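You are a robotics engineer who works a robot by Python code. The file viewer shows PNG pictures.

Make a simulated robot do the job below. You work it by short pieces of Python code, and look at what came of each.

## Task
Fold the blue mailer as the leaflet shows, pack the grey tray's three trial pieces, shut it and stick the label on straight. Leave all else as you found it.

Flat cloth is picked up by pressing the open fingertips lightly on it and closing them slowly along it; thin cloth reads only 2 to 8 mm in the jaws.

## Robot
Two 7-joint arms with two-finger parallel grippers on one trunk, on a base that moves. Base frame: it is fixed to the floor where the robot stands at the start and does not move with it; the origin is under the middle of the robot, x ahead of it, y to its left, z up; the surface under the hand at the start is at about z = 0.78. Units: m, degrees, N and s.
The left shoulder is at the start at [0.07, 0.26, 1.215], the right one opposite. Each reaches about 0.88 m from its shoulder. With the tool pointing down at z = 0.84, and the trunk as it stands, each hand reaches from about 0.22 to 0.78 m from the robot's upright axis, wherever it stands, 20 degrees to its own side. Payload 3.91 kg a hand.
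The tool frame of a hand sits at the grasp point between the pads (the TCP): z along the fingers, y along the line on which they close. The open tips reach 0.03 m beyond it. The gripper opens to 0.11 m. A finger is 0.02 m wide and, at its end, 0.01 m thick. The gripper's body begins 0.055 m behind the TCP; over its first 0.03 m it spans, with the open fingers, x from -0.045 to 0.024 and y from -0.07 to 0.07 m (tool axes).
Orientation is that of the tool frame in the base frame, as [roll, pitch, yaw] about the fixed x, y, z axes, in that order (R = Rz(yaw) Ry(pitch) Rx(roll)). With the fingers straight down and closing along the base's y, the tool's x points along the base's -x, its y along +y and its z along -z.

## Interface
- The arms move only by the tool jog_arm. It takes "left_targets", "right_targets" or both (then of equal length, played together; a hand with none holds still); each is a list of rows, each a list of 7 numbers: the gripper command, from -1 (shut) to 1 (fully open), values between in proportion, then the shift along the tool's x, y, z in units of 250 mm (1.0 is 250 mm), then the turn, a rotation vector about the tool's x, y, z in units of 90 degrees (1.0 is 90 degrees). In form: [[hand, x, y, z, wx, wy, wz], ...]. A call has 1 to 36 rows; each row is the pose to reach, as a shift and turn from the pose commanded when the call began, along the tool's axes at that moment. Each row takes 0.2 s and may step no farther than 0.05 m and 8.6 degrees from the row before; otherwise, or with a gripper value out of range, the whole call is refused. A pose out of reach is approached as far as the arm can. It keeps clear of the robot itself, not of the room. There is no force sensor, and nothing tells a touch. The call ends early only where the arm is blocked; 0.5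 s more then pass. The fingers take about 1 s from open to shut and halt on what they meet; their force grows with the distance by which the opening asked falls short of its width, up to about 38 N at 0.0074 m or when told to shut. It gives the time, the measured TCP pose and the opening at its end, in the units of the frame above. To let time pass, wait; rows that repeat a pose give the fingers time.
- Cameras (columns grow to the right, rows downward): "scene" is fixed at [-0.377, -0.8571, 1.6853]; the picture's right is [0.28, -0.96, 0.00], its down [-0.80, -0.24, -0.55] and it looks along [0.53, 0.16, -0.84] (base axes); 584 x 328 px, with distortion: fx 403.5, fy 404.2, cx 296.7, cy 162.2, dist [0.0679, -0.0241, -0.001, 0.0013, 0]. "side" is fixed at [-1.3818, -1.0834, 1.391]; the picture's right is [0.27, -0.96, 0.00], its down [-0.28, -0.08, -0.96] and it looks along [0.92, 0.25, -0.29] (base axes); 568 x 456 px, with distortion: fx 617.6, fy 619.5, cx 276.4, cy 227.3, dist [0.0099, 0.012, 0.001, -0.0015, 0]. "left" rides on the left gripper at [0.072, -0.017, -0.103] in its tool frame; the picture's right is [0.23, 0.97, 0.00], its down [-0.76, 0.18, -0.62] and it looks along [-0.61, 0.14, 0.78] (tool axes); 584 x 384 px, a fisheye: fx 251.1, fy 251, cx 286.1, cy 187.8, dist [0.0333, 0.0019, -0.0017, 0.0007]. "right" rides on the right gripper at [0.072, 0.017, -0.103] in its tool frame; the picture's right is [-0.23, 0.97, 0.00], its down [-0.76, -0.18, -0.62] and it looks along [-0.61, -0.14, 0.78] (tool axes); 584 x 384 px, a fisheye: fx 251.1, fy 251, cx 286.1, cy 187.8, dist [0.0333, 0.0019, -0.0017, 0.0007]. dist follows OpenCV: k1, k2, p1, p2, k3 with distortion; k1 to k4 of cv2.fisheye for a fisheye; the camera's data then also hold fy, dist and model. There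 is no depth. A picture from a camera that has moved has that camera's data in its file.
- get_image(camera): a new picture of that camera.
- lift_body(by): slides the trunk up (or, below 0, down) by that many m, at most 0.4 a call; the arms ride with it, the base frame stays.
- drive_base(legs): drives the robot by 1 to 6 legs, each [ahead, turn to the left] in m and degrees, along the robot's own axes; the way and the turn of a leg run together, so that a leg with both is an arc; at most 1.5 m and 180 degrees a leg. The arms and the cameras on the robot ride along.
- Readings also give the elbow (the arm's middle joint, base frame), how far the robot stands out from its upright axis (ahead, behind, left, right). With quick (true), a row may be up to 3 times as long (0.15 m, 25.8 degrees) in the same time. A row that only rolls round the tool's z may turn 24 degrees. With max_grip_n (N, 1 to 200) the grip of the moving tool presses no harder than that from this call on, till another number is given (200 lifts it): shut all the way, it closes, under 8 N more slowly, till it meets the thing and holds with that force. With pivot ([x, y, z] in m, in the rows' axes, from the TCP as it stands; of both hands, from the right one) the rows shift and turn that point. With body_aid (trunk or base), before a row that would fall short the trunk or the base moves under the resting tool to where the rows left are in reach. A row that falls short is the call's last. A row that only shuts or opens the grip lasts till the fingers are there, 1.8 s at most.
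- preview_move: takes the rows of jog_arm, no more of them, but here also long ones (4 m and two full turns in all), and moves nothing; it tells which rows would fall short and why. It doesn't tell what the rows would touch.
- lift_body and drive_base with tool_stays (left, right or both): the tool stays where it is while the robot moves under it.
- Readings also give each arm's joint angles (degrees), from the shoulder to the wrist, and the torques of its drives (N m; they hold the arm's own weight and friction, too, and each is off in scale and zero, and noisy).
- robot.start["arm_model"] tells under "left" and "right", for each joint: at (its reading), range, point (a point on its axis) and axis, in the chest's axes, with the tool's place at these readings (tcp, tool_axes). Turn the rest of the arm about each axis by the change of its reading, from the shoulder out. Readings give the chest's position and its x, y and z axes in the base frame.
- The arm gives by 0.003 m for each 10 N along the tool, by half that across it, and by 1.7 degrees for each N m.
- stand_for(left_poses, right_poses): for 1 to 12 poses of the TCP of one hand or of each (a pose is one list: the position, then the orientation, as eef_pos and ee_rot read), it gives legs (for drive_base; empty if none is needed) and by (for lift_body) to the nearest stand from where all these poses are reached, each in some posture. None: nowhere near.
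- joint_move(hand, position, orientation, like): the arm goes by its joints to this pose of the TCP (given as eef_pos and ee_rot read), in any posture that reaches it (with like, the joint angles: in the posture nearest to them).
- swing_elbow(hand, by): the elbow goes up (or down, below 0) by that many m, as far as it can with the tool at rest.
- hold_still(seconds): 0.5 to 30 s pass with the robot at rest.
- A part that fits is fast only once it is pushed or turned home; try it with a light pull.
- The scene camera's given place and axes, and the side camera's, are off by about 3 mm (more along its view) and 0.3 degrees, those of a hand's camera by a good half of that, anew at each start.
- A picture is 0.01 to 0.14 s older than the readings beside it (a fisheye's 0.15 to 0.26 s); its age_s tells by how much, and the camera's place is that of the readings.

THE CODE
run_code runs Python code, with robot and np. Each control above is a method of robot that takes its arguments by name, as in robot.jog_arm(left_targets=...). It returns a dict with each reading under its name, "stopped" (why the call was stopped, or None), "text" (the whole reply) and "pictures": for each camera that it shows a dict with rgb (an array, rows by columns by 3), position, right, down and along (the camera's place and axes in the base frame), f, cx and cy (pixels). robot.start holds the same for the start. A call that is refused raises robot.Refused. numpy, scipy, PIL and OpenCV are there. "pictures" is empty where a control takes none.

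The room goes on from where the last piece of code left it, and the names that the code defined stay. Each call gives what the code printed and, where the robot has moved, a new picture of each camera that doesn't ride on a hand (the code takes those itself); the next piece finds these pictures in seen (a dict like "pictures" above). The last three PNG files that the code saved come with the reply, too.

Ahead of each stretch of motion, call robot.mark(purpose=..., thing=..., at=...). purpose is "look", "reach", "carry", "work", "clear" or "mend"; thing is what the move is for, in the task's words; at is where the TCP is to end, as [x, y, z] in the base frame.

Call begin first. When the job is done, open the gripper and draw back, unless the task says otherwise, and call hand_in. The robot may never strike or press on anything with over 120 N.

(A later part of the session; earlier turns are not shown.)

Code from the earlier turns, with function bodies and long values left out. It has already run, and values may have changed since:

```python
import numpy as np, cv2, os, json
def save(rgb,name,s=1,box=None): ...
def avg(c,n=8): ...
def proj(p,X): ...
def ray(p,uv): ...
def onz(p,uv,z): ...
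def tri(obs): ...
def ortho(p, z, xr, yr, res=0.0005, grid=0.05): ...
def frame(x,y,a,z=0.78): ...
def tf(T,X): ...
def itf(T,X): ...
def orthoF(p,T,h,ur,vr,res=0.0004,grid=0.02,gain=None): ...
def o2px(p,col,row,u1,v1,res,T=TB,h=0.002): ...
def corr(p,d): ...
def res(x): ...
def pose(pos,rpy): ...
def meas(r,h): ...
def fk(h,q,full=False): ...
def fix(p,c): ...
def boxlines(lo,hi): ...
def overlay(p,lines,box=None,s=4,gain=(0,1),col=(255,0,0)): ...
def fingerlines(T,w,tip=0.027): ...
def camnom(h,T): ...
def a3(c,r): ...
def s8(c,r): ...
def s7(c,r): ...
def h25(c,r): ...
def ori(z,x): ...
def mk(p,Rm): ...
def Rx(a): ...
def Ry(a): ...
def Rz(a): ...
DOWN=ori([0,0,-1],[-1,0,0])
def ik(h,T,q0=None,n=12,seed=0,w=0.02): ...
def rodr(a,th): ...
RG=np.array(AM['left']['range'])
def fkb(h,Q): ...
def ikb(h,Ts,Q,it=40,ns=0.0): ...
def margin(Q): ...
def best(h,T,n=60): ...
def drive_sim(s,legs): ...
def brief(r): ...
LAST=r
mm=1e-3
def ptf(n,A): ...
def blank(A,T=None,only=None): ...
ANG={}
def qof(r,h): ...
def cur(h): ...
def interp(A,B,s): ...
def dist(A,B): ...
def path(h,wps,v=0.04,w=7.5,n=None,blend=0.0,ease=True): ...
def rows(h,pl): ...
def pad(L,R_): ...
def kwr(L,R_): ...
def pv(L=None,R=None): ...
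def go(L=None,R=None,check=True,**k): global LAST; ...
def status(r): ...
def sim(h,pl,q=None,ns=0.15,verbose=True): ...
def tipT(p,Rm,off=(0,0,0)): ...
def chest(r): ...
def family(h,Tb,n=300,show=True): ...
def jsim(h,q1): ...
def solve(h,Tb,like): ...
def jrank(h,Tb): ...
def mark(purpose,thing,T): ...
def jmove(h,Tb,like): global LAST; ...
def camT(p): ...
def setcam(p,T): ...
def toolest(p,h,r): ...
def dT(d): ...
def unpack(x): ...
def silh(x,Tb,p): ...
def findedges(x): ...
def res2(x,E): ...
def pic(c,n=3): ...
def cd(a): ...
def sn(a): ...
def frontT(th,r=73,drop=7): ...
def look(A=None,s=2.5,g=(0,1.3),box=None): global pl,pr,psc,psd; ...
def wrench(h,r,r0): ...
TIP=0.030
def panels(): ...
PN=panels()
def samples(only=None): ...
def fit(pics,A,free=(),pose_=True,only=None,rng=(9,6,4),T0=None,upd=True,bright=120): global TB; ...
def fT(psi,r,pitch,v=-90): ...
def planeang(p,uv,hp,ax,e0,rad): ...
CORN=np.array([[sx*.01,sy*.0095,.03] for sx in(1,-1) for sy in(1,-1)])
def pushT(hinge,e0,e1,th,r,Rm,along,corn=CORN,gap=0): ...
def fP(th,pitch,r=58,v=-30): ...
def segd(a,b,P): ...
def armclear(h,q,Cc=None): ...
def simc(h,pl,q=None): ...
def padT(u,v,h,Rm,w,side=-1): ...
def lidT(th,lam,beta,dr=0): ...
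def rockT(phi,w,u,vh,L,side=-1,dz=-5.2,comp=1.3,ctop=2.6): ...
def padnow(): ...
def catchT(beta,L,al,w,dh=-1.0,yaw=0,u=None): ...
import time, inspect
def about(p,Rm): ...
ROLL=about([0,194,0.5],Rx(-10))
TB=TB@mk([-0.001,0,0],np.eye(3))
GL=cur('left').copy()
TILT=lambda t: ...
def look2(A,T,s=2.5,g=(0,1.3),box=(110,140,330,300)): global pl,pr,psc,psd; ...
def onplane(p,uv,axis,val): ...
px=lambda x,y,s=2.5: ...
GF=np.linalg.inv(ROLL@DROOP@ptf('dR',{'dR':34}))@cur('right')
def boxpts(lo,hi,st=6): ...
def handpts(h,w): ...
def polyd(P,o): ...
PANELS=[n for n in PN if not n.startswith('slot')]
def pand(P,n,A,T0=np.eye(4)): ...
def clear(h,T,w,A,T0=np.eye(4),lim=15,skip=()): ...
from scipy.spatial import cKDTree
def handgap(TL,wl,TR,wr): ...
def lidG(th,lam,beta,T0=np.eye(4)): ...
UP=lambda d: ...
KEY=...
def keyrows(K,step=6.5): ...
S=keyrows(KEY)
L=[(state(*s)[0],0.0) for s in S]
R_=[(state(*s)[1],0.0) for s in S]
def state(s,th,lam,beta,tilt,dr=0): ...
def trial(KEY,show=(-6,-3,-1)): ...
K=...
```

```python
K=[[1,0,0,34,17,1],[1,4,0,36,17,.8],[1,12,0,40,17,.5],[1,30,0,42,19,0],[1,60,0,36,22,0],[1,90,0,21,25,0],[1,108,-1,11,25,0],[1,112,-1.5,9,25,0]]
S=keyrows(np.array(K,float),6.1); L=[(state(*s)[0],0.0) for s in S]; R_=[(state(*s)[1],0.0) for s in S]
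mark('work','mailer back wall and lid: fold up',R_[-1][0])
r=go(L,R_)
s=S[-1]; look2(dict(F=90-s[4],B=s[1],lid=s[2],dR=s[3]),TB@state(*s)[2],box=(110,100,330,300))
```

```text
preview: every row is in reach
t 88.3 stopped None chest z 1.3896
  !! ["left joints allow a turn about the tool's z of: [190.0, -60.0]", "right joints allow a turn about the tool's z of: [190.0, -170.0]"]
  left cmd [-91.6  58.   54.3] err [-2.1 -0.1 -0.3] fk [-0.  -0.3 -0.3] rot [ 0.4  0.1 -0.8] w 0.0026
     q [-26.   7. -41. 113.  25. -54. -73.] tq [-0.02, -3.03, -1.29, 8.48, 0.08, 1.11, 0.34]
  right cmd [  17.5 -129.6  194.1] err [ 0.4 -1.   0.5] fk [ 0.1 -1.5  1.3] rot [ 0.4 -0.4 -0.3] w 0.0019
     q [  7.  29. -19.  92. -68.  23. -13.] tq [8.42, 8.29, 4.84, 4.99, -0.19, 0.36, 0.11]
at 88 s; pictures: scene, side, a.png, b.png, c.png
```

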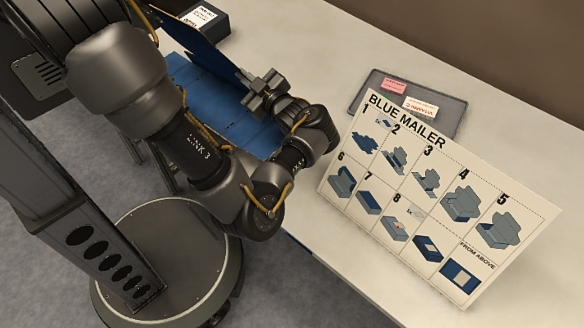

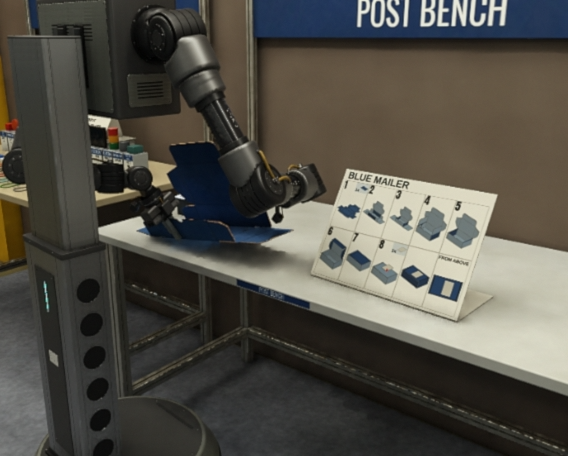

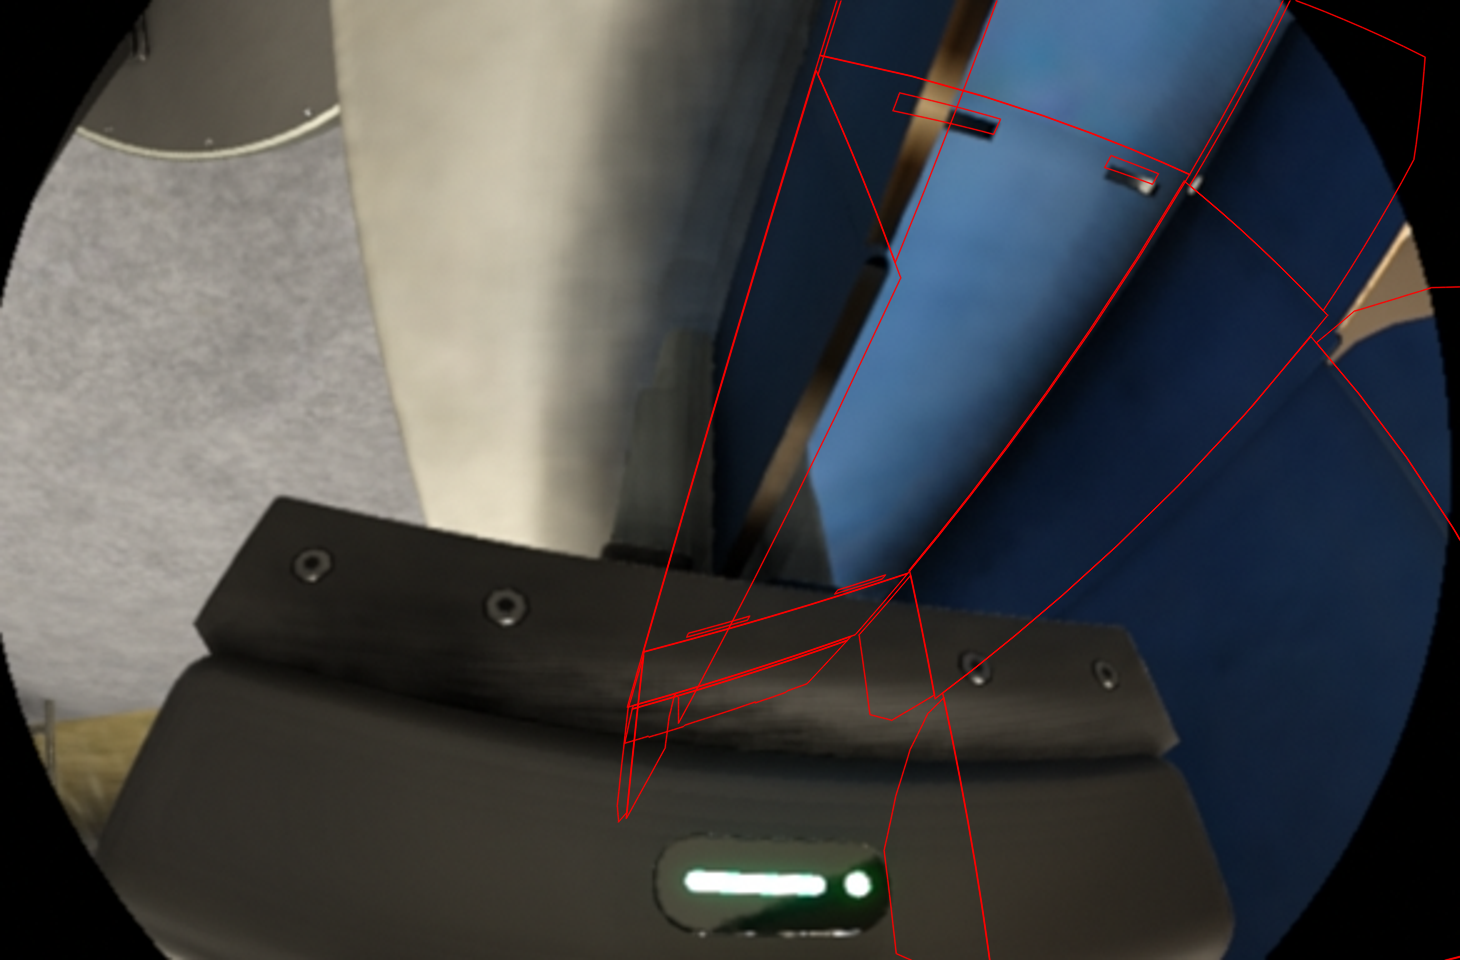

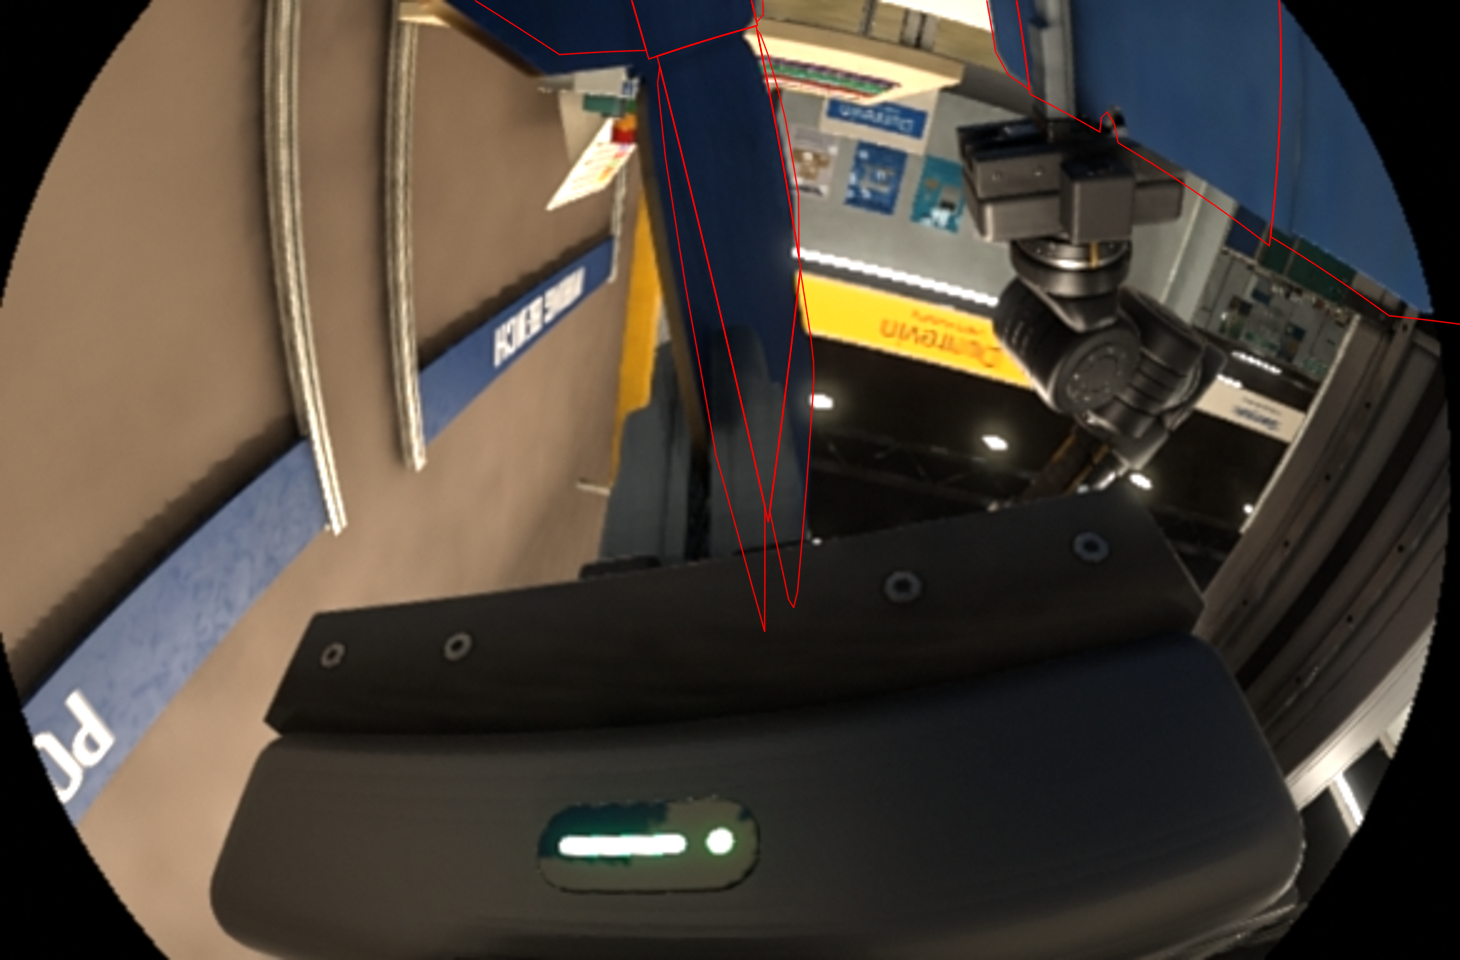

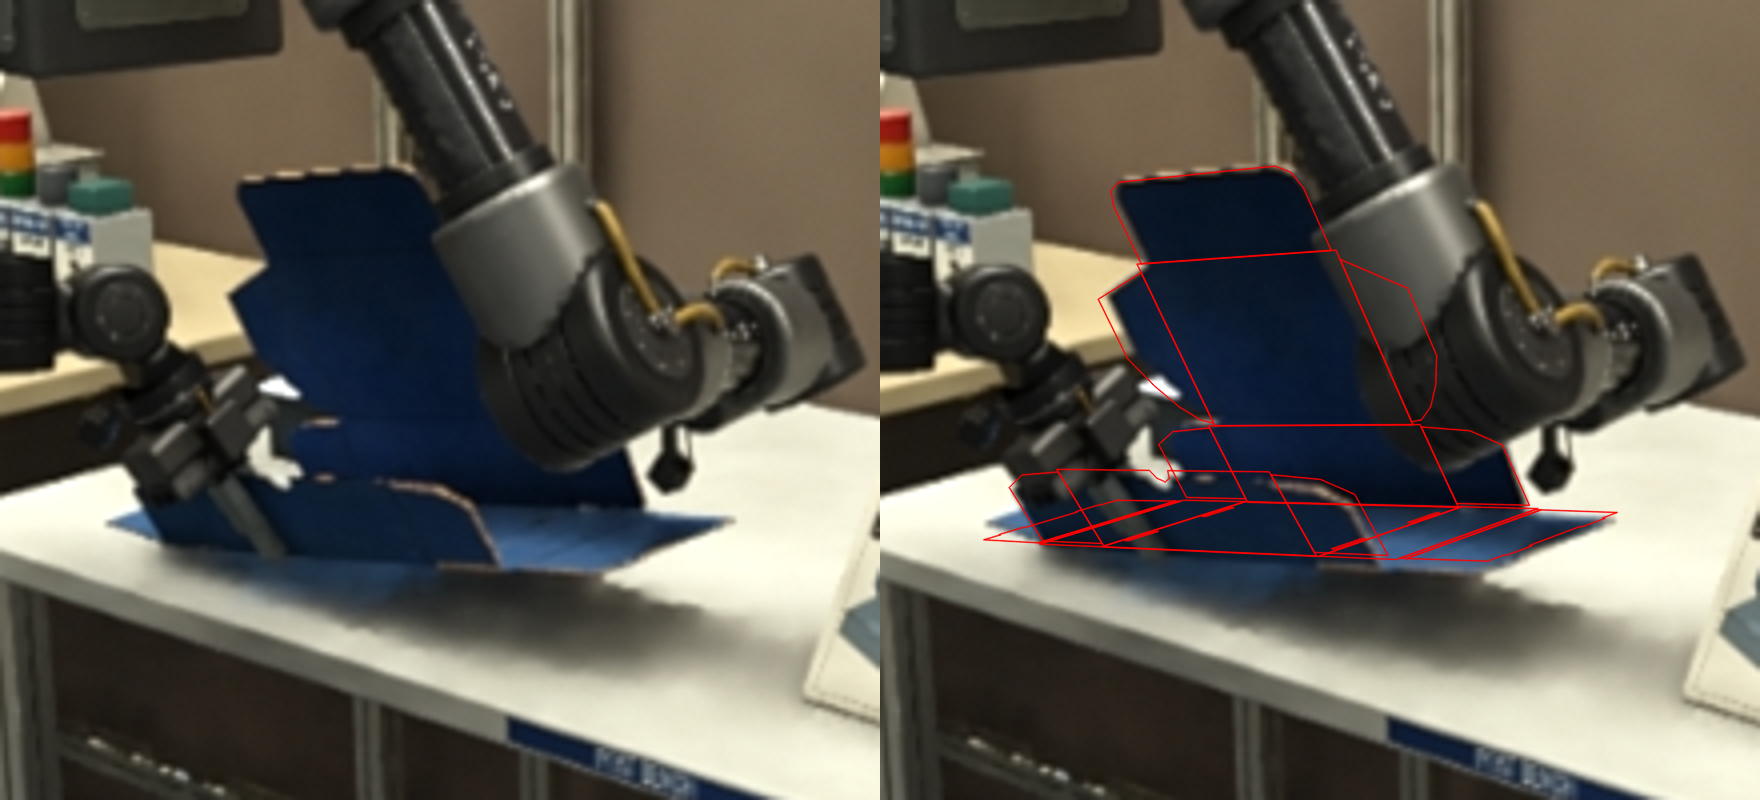

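```python
def track(h,pl,q=None):
    """least-motion IK with a soft push from the limits"""
    q=qof(LAST,h) if q is None else np.array(q,float); Ci=np.linalg.inv(chest(LAST))@TB; out=[]; err=[]
    for T,g in pl:
        Q,e=ikb(h,(Ci@T)[None],q[None],12,0.03)
        if e[0]>1e-3: Q,e=ikb(h,(Ci@T)[None],q[None],25,0)
        q=Q[0]; out.append(q); err.append(e[0])
    cl=[armclear(h,a) for a in out]
    print(h,'end q',q.round(0),'min margin',round(min(margin(o) for o in out)),'max err',round(max(err)*1e3,1),'leaflet min',round(min(cl)*1e3),'at',int(np.argmin(cl)))
    return q
K=[[1,112,-1.5,9,25,0],[1,122,-3,5,25,0],[1,130,-4.5,2,25,0],[1,134.5,-5,1,25,0]]
S=keyrows(np.array(K,float),5.1)
K2=[[1,134.5,-5,1,25,0],[1,130,-4.5,2,25,0],[1,108,-1,11,24,0],[1,86,0,19,18,0.5],[1,71.5,0,22,14,1],[1,64,0,23,13,1.5]]
S+=keyrows(np.array(K2,float),7.4)
L=[(state(*s)[0],0.0) for s in S]; R_=[(state(*s)[1],0.0) for s in S]
Te=R_[-1][0]; back=lambda T,d:T@mk([0,0,-d*mm],np.eye(3))
R_+=[(Te,0.016),(back(Te,4),0.024)]
pv(L,R_); track('left',L); track('right',R_)
track('right',R_+[(back(Te,30),0.024),(back(Te,58),0.024)])
for s in S[3:5]:
    A=dict(F=90-s[4],B=s[1],lid=s[2],dR=s[3]); Tl,Tr,T0=state(*s)
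    print(s,'L',clear('left',Tl,.0026,A,T0,lim=30,skip=('F','base','eFL','oL')),'| R',clear('right',Tr,.002,A,T0,lim=30,skip=('dR','lid')))
```

```text
preview: every row is in reach
left end q [-24.   3. -29. 114.  -2. -70. -56.] min margin 26 max err 0.0 leaflet min 449 at 15
right end q [ 16.  25. -20.  90. -61.   2.  42.] min margin 16 max err 0.0 leaflet min 29 at 15
right end q [ 14.  31. -16.  95. -63.   6.  45.] min margin 16 max err 0.0 leaflet min 29 at 15
[  1.  130.   -4.5   2.   25.    0. ] L f+/table:26.1 f-/table:21.1 wrist/tuck:27.2 | R cam/iR:9.5
[  1.  134.5  -5.    1.   25.    0. ] L f+/table:26.1 f-/table:21.1 body/lid:28 body/tuck:28.4 wrist/tuck:11.2 | R cam/iR:6
at 88 s; pictures: scene, side
```

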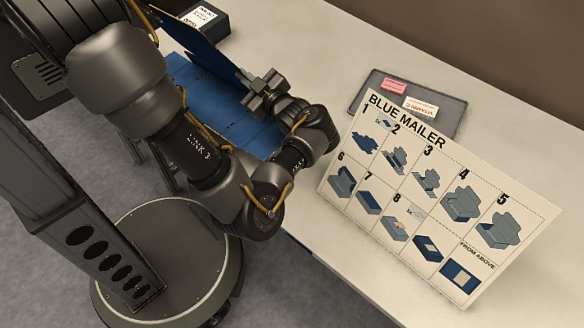

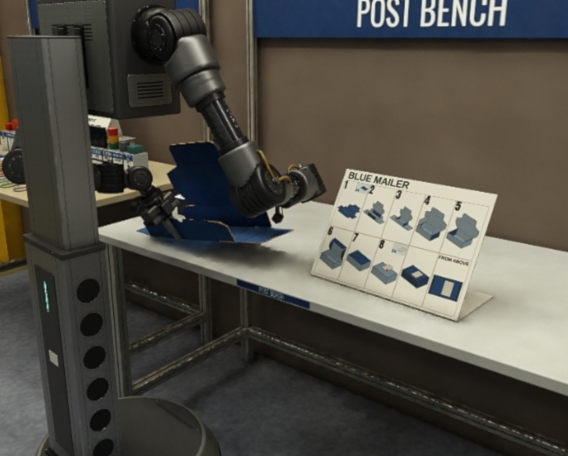

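```python
S=keyrows(np.array(K,float),5.1)
L=[(state(*s)[0],0.0) for s in S]; R_=[(state(*s)[1],0.0) for s in S]
mark('work','mailer back wall and lid: fold up',R_[-1][0])
r=go(L,R_)
s=S[-1]; look2(dict(F=90-s[4],B=s[1],lid=s[2],dR=s[3]),TB@state(*s)[2],box=(110,100,330,300))
```

```text
preview: every row is in reach
t 89.8 stopped None chest z 1.3896
  !! ["left joints allow a turn about the tool's z of: [190.0, -60.0]", "right joints allow a turn about the tool's z of: [210.0, -150.0]"]
  left cmd [-91.6  58.   54.3] err [-2.4 -0.8 -0.3] fk [-0.2 -0.9 -0.7] rot [ 0.4  0.1 -0.5] w 0.0026
     q [-26.   6. -42. 112.  26. -53. -73.] tq [-0.09, -3.75, -1.17, 8.99, -0.01, 1.25, 0.33]
  right cmd [ -20.6 -134.5  169.4] err [-0.6 -0.   0.4] fk [ 0.8 -1.   0.7] rot [ 0.3 -0.5 -0.3] w 0.0019
     q [  9.  33. -28.  90. -70.  26. -36.] tq [8.32, 8.37, 4.63, 4.4, -0.65, 0.54, 0.1]
at 90 s; pictures: scene, side, a.png, b.png, c.png
```

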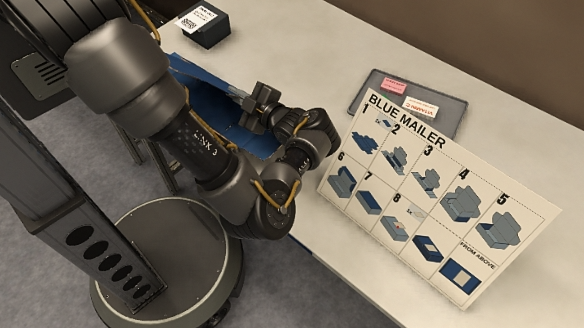

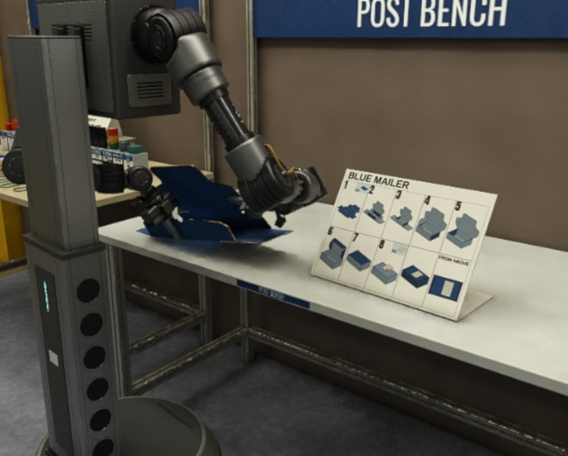

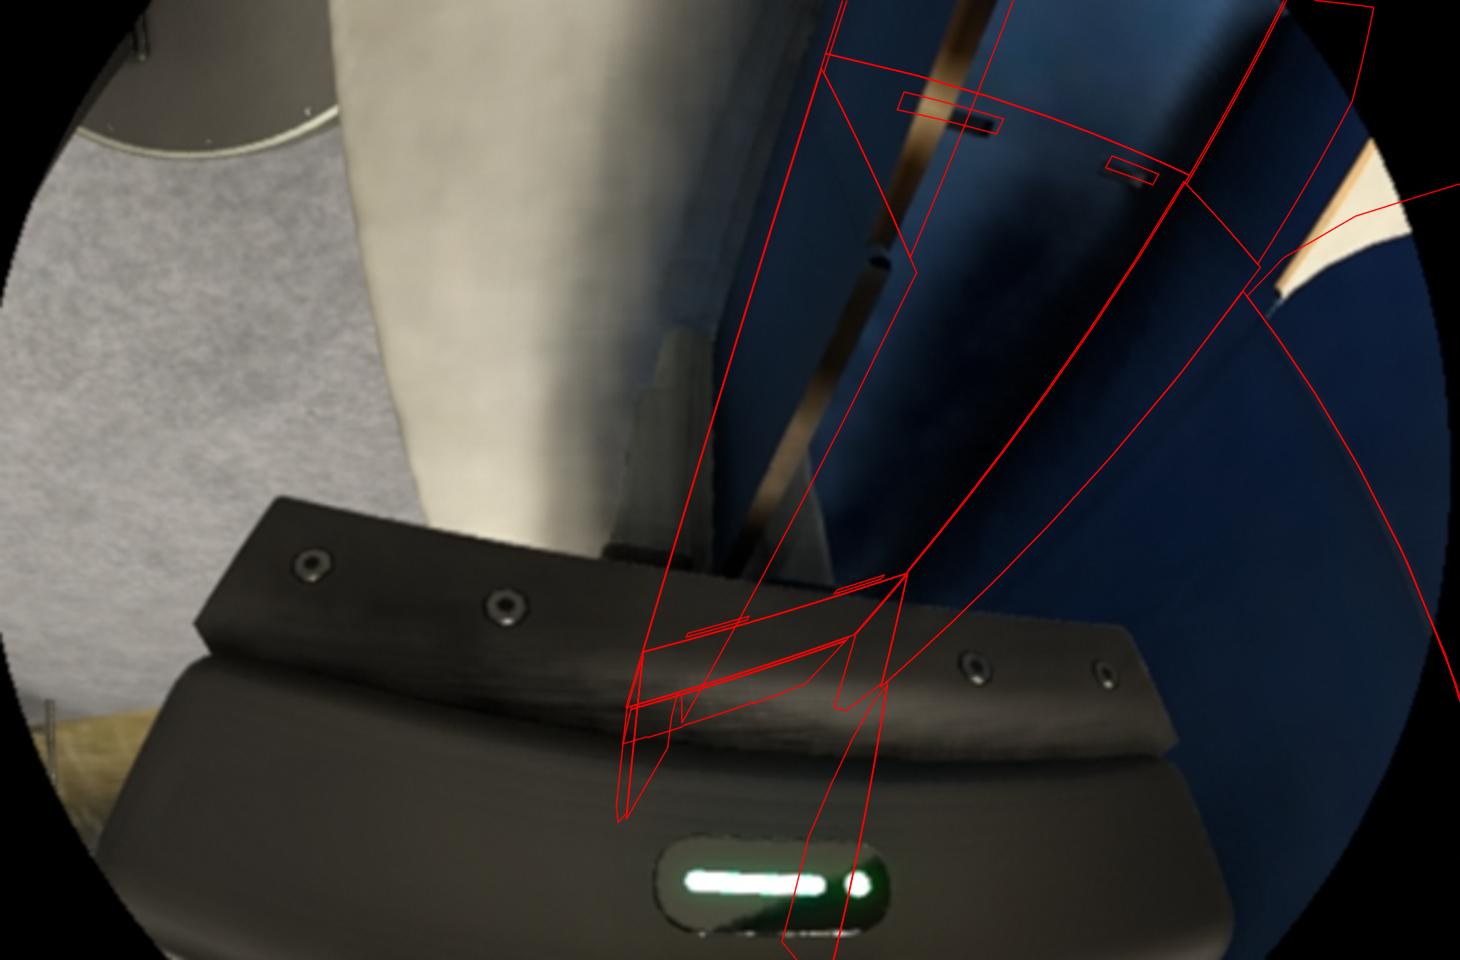

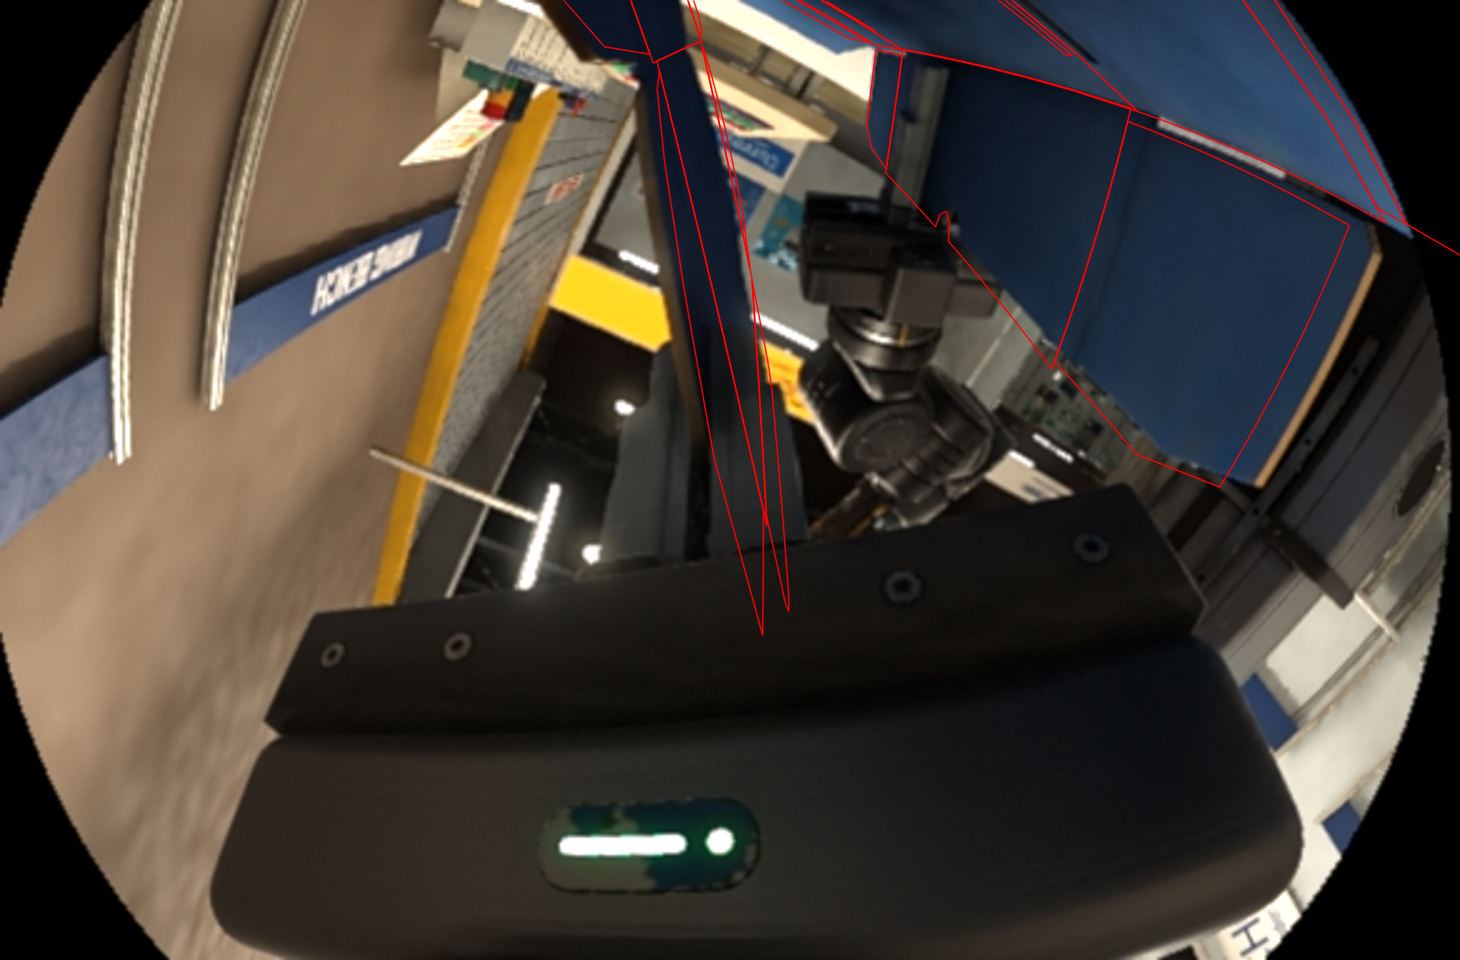

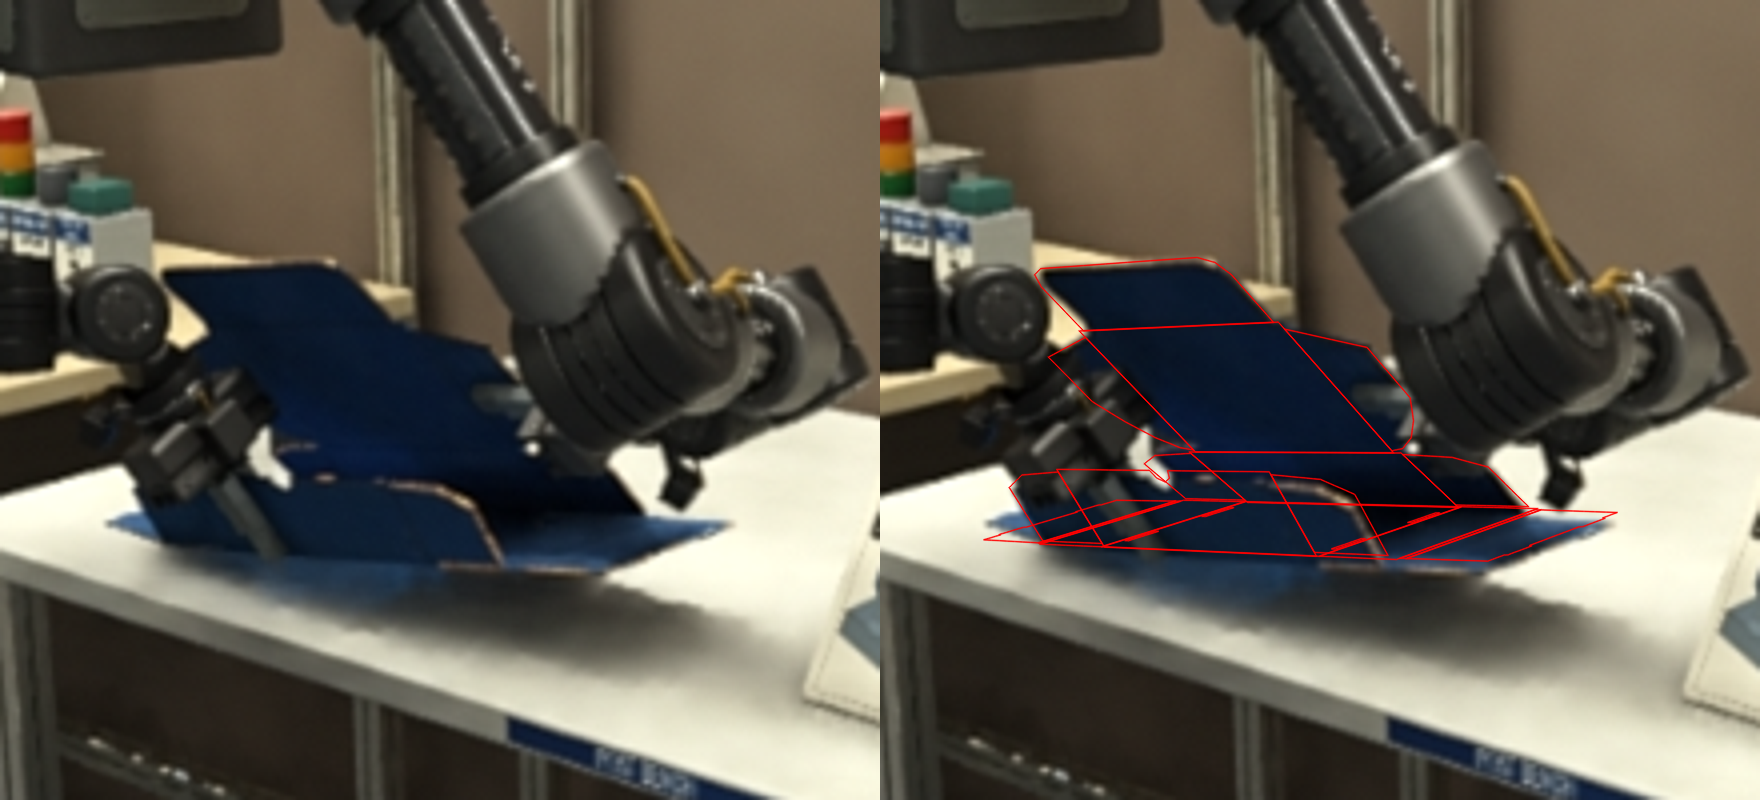

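```python
S=[np.array([1,138.5,-9,0,25,0.]),np.array([1,139,-9.5,0,25,0.])]
K2=[[1,139,-9.5,0,25,0],[1,133,-5,1.5,25,0],[1,111,-1,11,24,0],[1,89,0,20,18,0.5],[1,74.5,0,25,14,1],[1,68,0,27,13,1.5],[1,65,0,27.5,13,1.5]]
S+=keyrows(np.array(K2,float),7.4)
L=[(state(*s)[0],0.0) for s in S]; R_=[(state(*s)[1],0.0) for s in S]
Te=R_[-1][0]
R_+=[(Te,0.014),(back(Te,3),0.024)]
track('right',R_)
mark('work','mailer back wall: set the crease and guide it back',R_[-1][0])
r=go(L,R_)
s=S[-1]; look2(dict(F=90-s[4],B=s[1],lid=s[2],dR=s[3]),TB@state(*s)[2],box=(110,100,330,300))
```

```text
right end q [ 12.  24. -17.  95. -59.  -4.  42.] min margin 14 max err 0.0 leaflet min 49 at 12
preview: every row is in reach
t 93.5 stopped None chest z 1.3896
  !! ["left joints allow a turn about the tool's z of: [260.0, -20.0]", "right joints allow a turn about the tool's z of: [140.0, -230.0]"]
  left cmd [-85.6  58.5  56.8] err [ 0.   1.7 -0.9] fk [ 0.7 -0.3  0.4] rot [ 0.3 -0.3 -0.1] w 0.0026
     q [-24.   2. -29. 114.   0. -70. -59.] tq [-0.96, -3.85, -1.89, 7.74, -0.35, 0.46, 0.1]
  right cmd [ 120.3 -127.   197.1] err [0.3 0.6 1.8] fk [ 0.4 -0.4  1.2] rot [-0.1 -0.2  0.1] w 0.0243
     q [ 11.  22. -13.  95. -63.  -6.  40.] tq [11.88, 5.18, 4.95, 6.16, 1.01, 0.74, -0.14]
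at 94 s; pictures: scene, side, a.png, b.png, c.png
```

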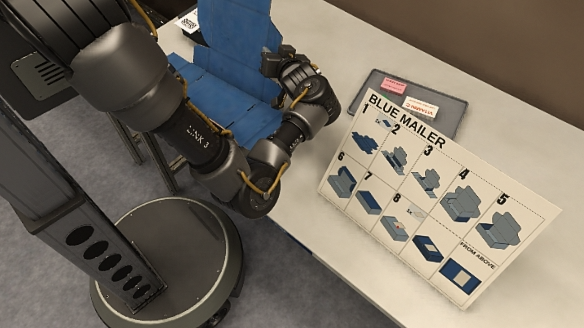

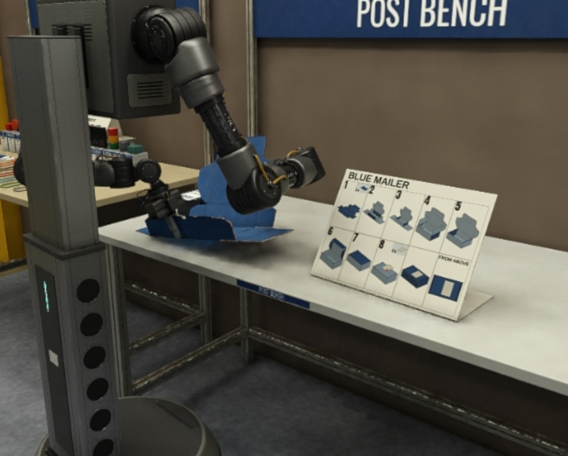

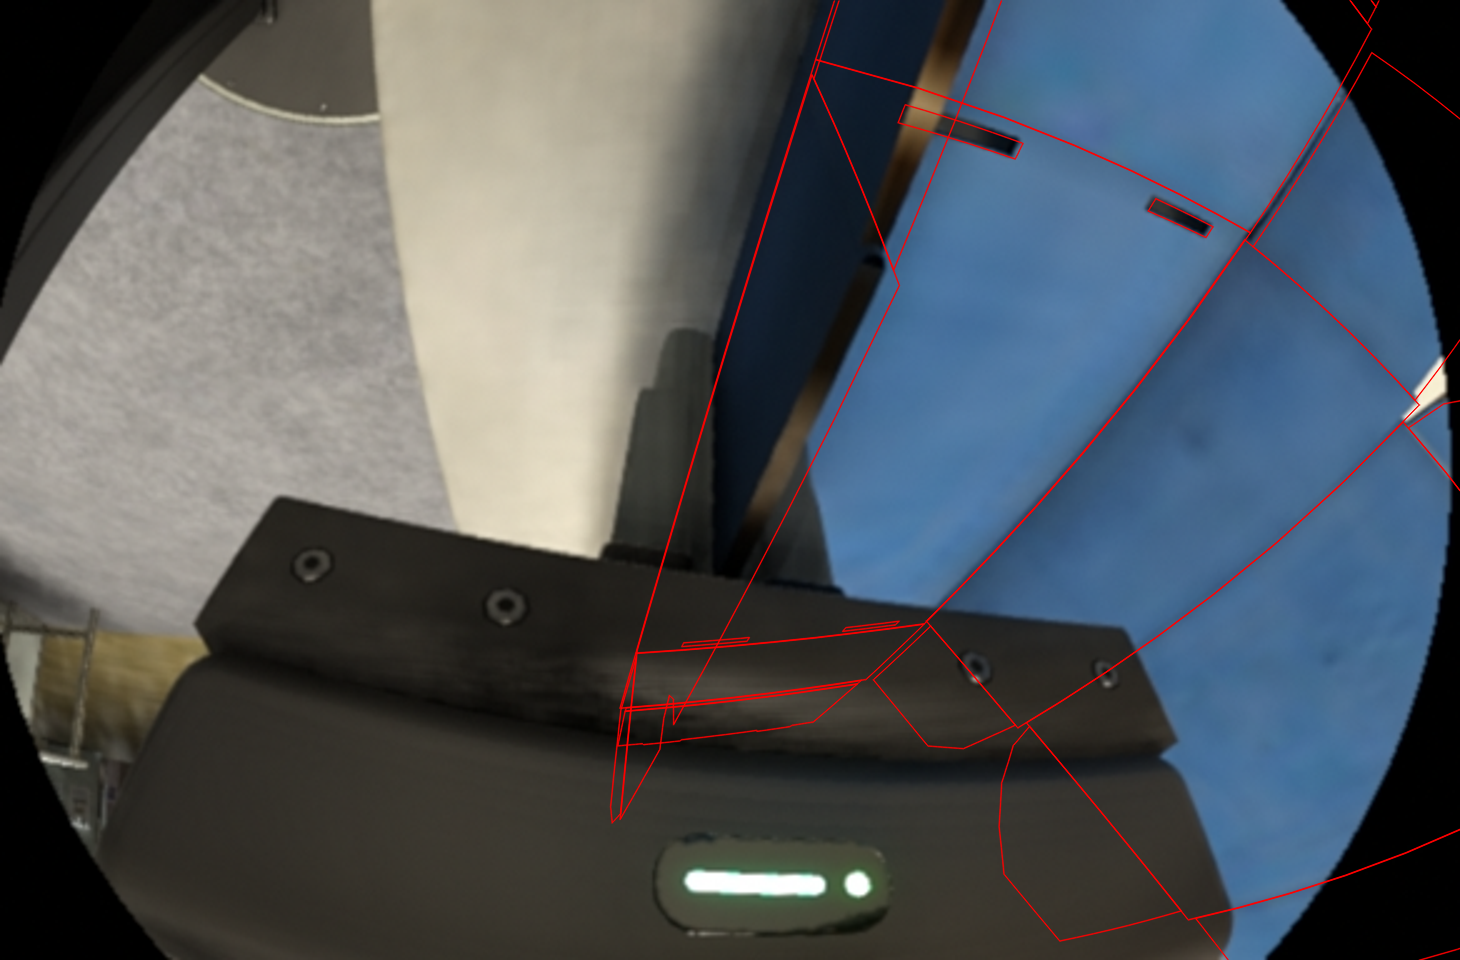

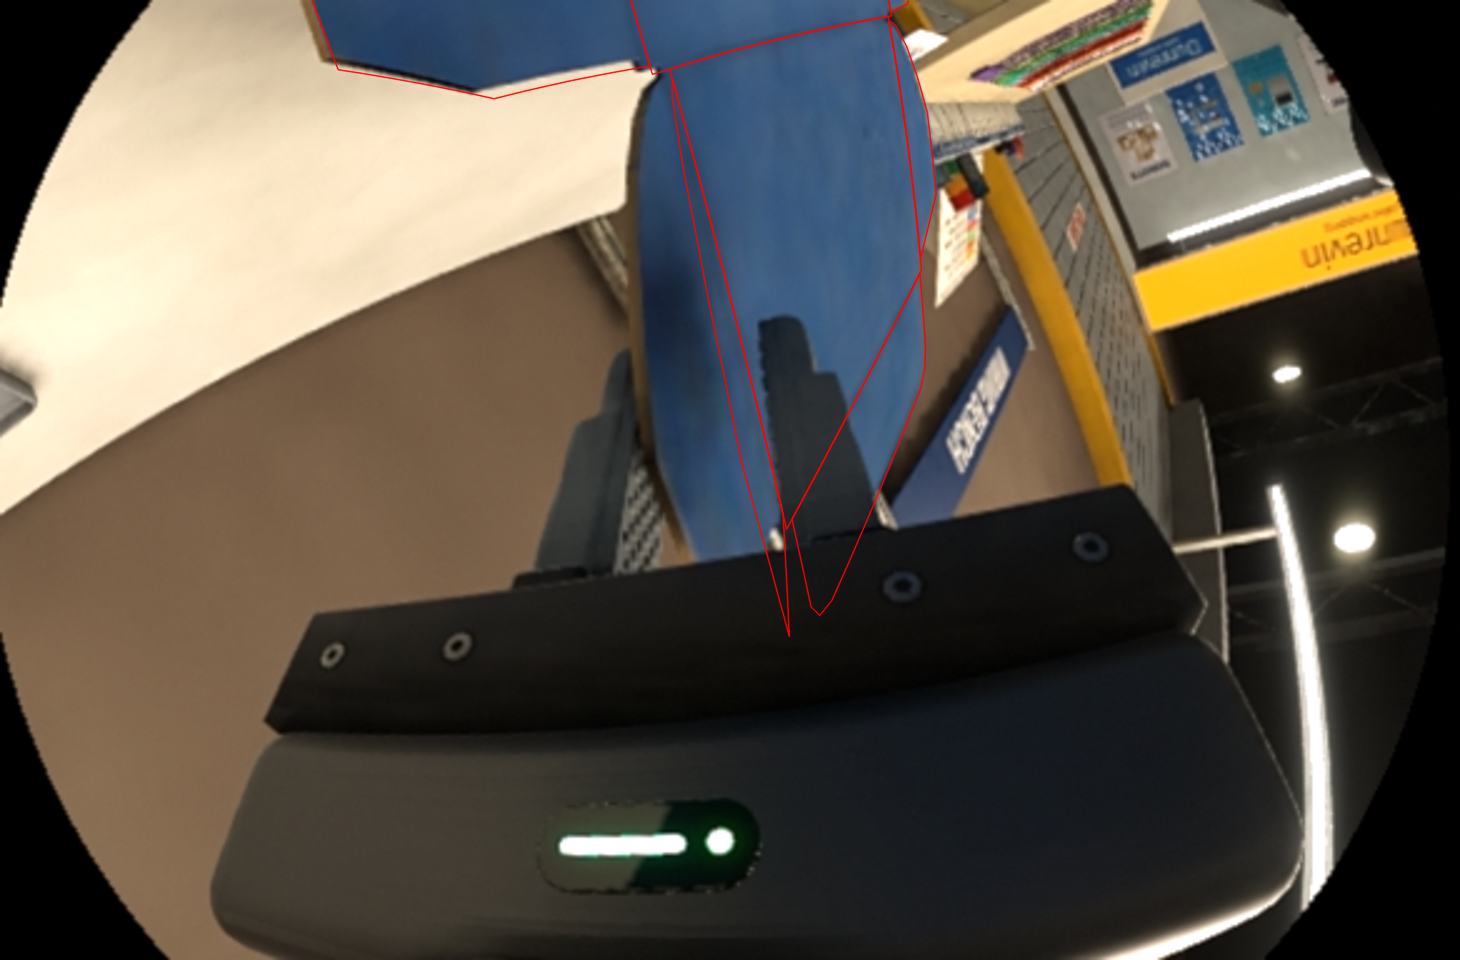

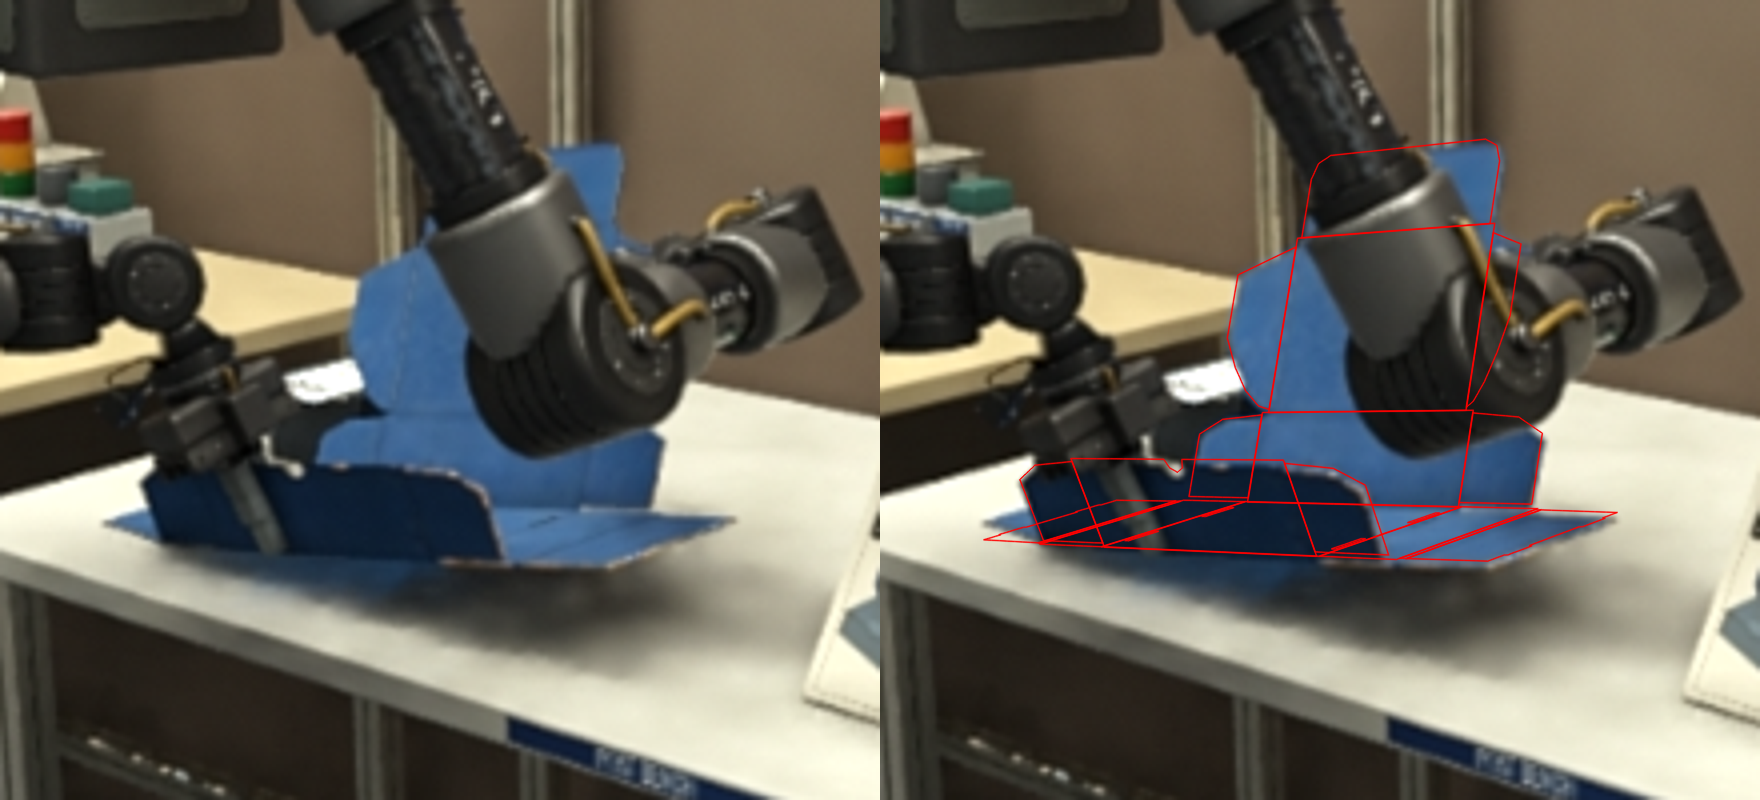

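```python
T0=ROLL.copy(); T0b=ROLL@about([-76.5,0,2],Ry(1.5))
thF=77
dF=np.array([-cd(thF),0,sn(thF)]); nF=np.array([sn(thF),0,cd(thF)])
RE=Rx(48)@Rz(90)@DOWN
print('x,y,z',RE.T.round(2))
def earF(phi,r=50,s=30,Rm=RE,gap=0):
    hp=np.array([-76.5,-117,2.2])
    T=pushT(hp,[0,-1,0],nF,phi,r,Rm,hp*0+dF*s,gap=1.2+gap)
    return T0@T
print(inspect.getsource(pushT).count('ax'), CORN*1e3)
for phi in (0,30,60,90,120,134):
    T=earF(phi); A=dict(F=thF,B=63,eFR=phi)
    print(phi,(itf(T0,tf(T,np.array([0,0,TIP])))*1e3).round(1),clear('right',T,0.0,A,T0,lim=25),'gap',handgap(cur('left'),0,T,0))
```

```text
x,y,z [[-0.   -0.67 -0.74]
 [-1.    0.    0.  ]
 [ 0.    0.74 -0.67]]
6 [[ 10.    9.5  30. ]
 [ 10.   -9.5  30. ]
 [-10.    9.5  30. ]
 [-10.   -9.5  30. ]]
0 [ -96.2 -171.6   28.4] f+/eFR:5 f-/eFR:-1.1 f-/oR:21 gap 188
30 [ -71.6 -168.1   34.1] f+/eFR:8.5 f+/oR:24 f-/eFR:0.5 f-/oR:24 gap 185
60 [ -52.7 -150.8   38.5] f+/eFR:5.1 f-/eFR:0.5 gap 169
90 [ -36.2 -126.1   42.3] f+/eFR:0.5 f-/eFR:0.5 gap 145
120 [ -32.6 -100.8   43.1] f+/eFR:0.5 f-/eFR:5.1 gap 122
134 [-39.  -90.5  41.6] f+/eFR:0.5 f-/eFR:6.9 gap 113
at 94 s; pictures: none, as the robot has not moved
```

```python
Tc=cur('right'); W1=back(Tc,52)
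W2=T0@tipT([-55,-212,48],RE); W3=T0@tipT([-104,-203,31],RE); W4=earF(0,gap=4)
Ra=path('right',[(W1,0.024,0.03),(W2,0.0,0.04),(W3,0.0,0.03),(W4,0.0,0.02)],blend=0.45)
Rb=[(earF(p),0.0) for p in (14,30,46,62,78,94,108,120,130,136)]
R_=Ra+Rb; print(len(Ra),len(R_)); pv(None,R_); track('right',R_)
for i,(T,w) in enumerate(Ra):
    print(i,(itf(T0,tf(T,np.array([0,0,TIP])))*1e3).round(),round(w*1e3),clear('right',T,w,dict(F=thF,B=63),T0,lim=15))
```

```text
13 23
preview: every row is in reach
right end q [ 19.  33. -48. 109. -67. -25.  31.] min margin 9 max err 0.0 leaflet min 53 at 0
0 [ 127. -143.  135.] 24 f-/dR:-1.2
1 [ 114. -168.  140.] 24 f-/dR:10.4
2 [  93. -179.  133.] 21 
3 [  68. -183.  119.] 18 
4 [  44. -188.  105.] 14 
5 [  20. -194.   91.] 11 
6 [  -5. -199.   77.] 7 
7 [ -28. -205.   63.] 4 
8 [ -53. -210.   50.] 0 
9 [ -79. -208.   40.] 0 f+/eFR:11.1 f-/eFR:13
10 [-101. -200.   31.] 0 f+/eFR:14.2 f-/eFR:5.6
11 [-101. -181.   29.] 0 f+/eFR:11.5 f-/eFR:2.4
12 [-100. -172.   28.] 0 f+/eFR:9 f-/eFR:-1.1
at 94 s; pictures: scene, side
```

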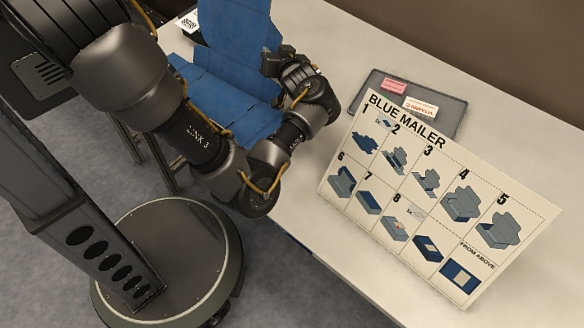

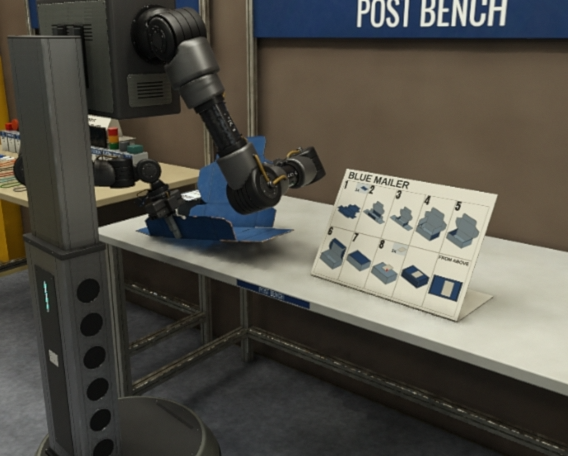

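```python
W1=back(Tc,58); W2=T0@tipT([-55,-213,48],RE); W3=T0@tipT([-109,-204,31],RE); W4=earF(0,gap=10)
Ra=path('right',[(W1,0.024,0.025),(W2,0.0,0.04),(W3,0.0,0.03),(W4,0.0,0.02)],blend=0.4)
mark('reach','mailer front right ear',W4)
r=go(None,Ra)
ANG.update(F=thF,B=62)
look2(ANG,TB@T0b,box=(110,100,330,300))
```

```text
preview: every row is in reach
t 96.7 stopped None chest z 1.3894
  !! ["right joints allow a turn about the tool's z of: [150.0, -200.0]"]
  left cmd [-85.6  58.5  56.8] err [ 0.3  1.3 -0.6] fk [ 0.7  1.6 -1.6] rot [ 0.5 -0.1 -0.1] w 0.0026
     q [-24.   2. -30. 114.   1. -70. -59.] tq [-0.86, -4.7, -2.75, 8.11, -0.65, 0.78, 0.05]
  right cmd [-106.  -180.   112.9] err [ 1.2 -0.8 -0.6] fk [ 0.7 -0.2 -0.4] rot [-0.  -0.1 -0.1] w 0.0001
     q [  5.  46. -38. 117. -65. -19.  23.] tq [6.36, 8.52, 5.06, 5.17, 0.95, 0.46, -0.19]
at 97 s; pictures: scene, side, a.png, b.png, c.png
```

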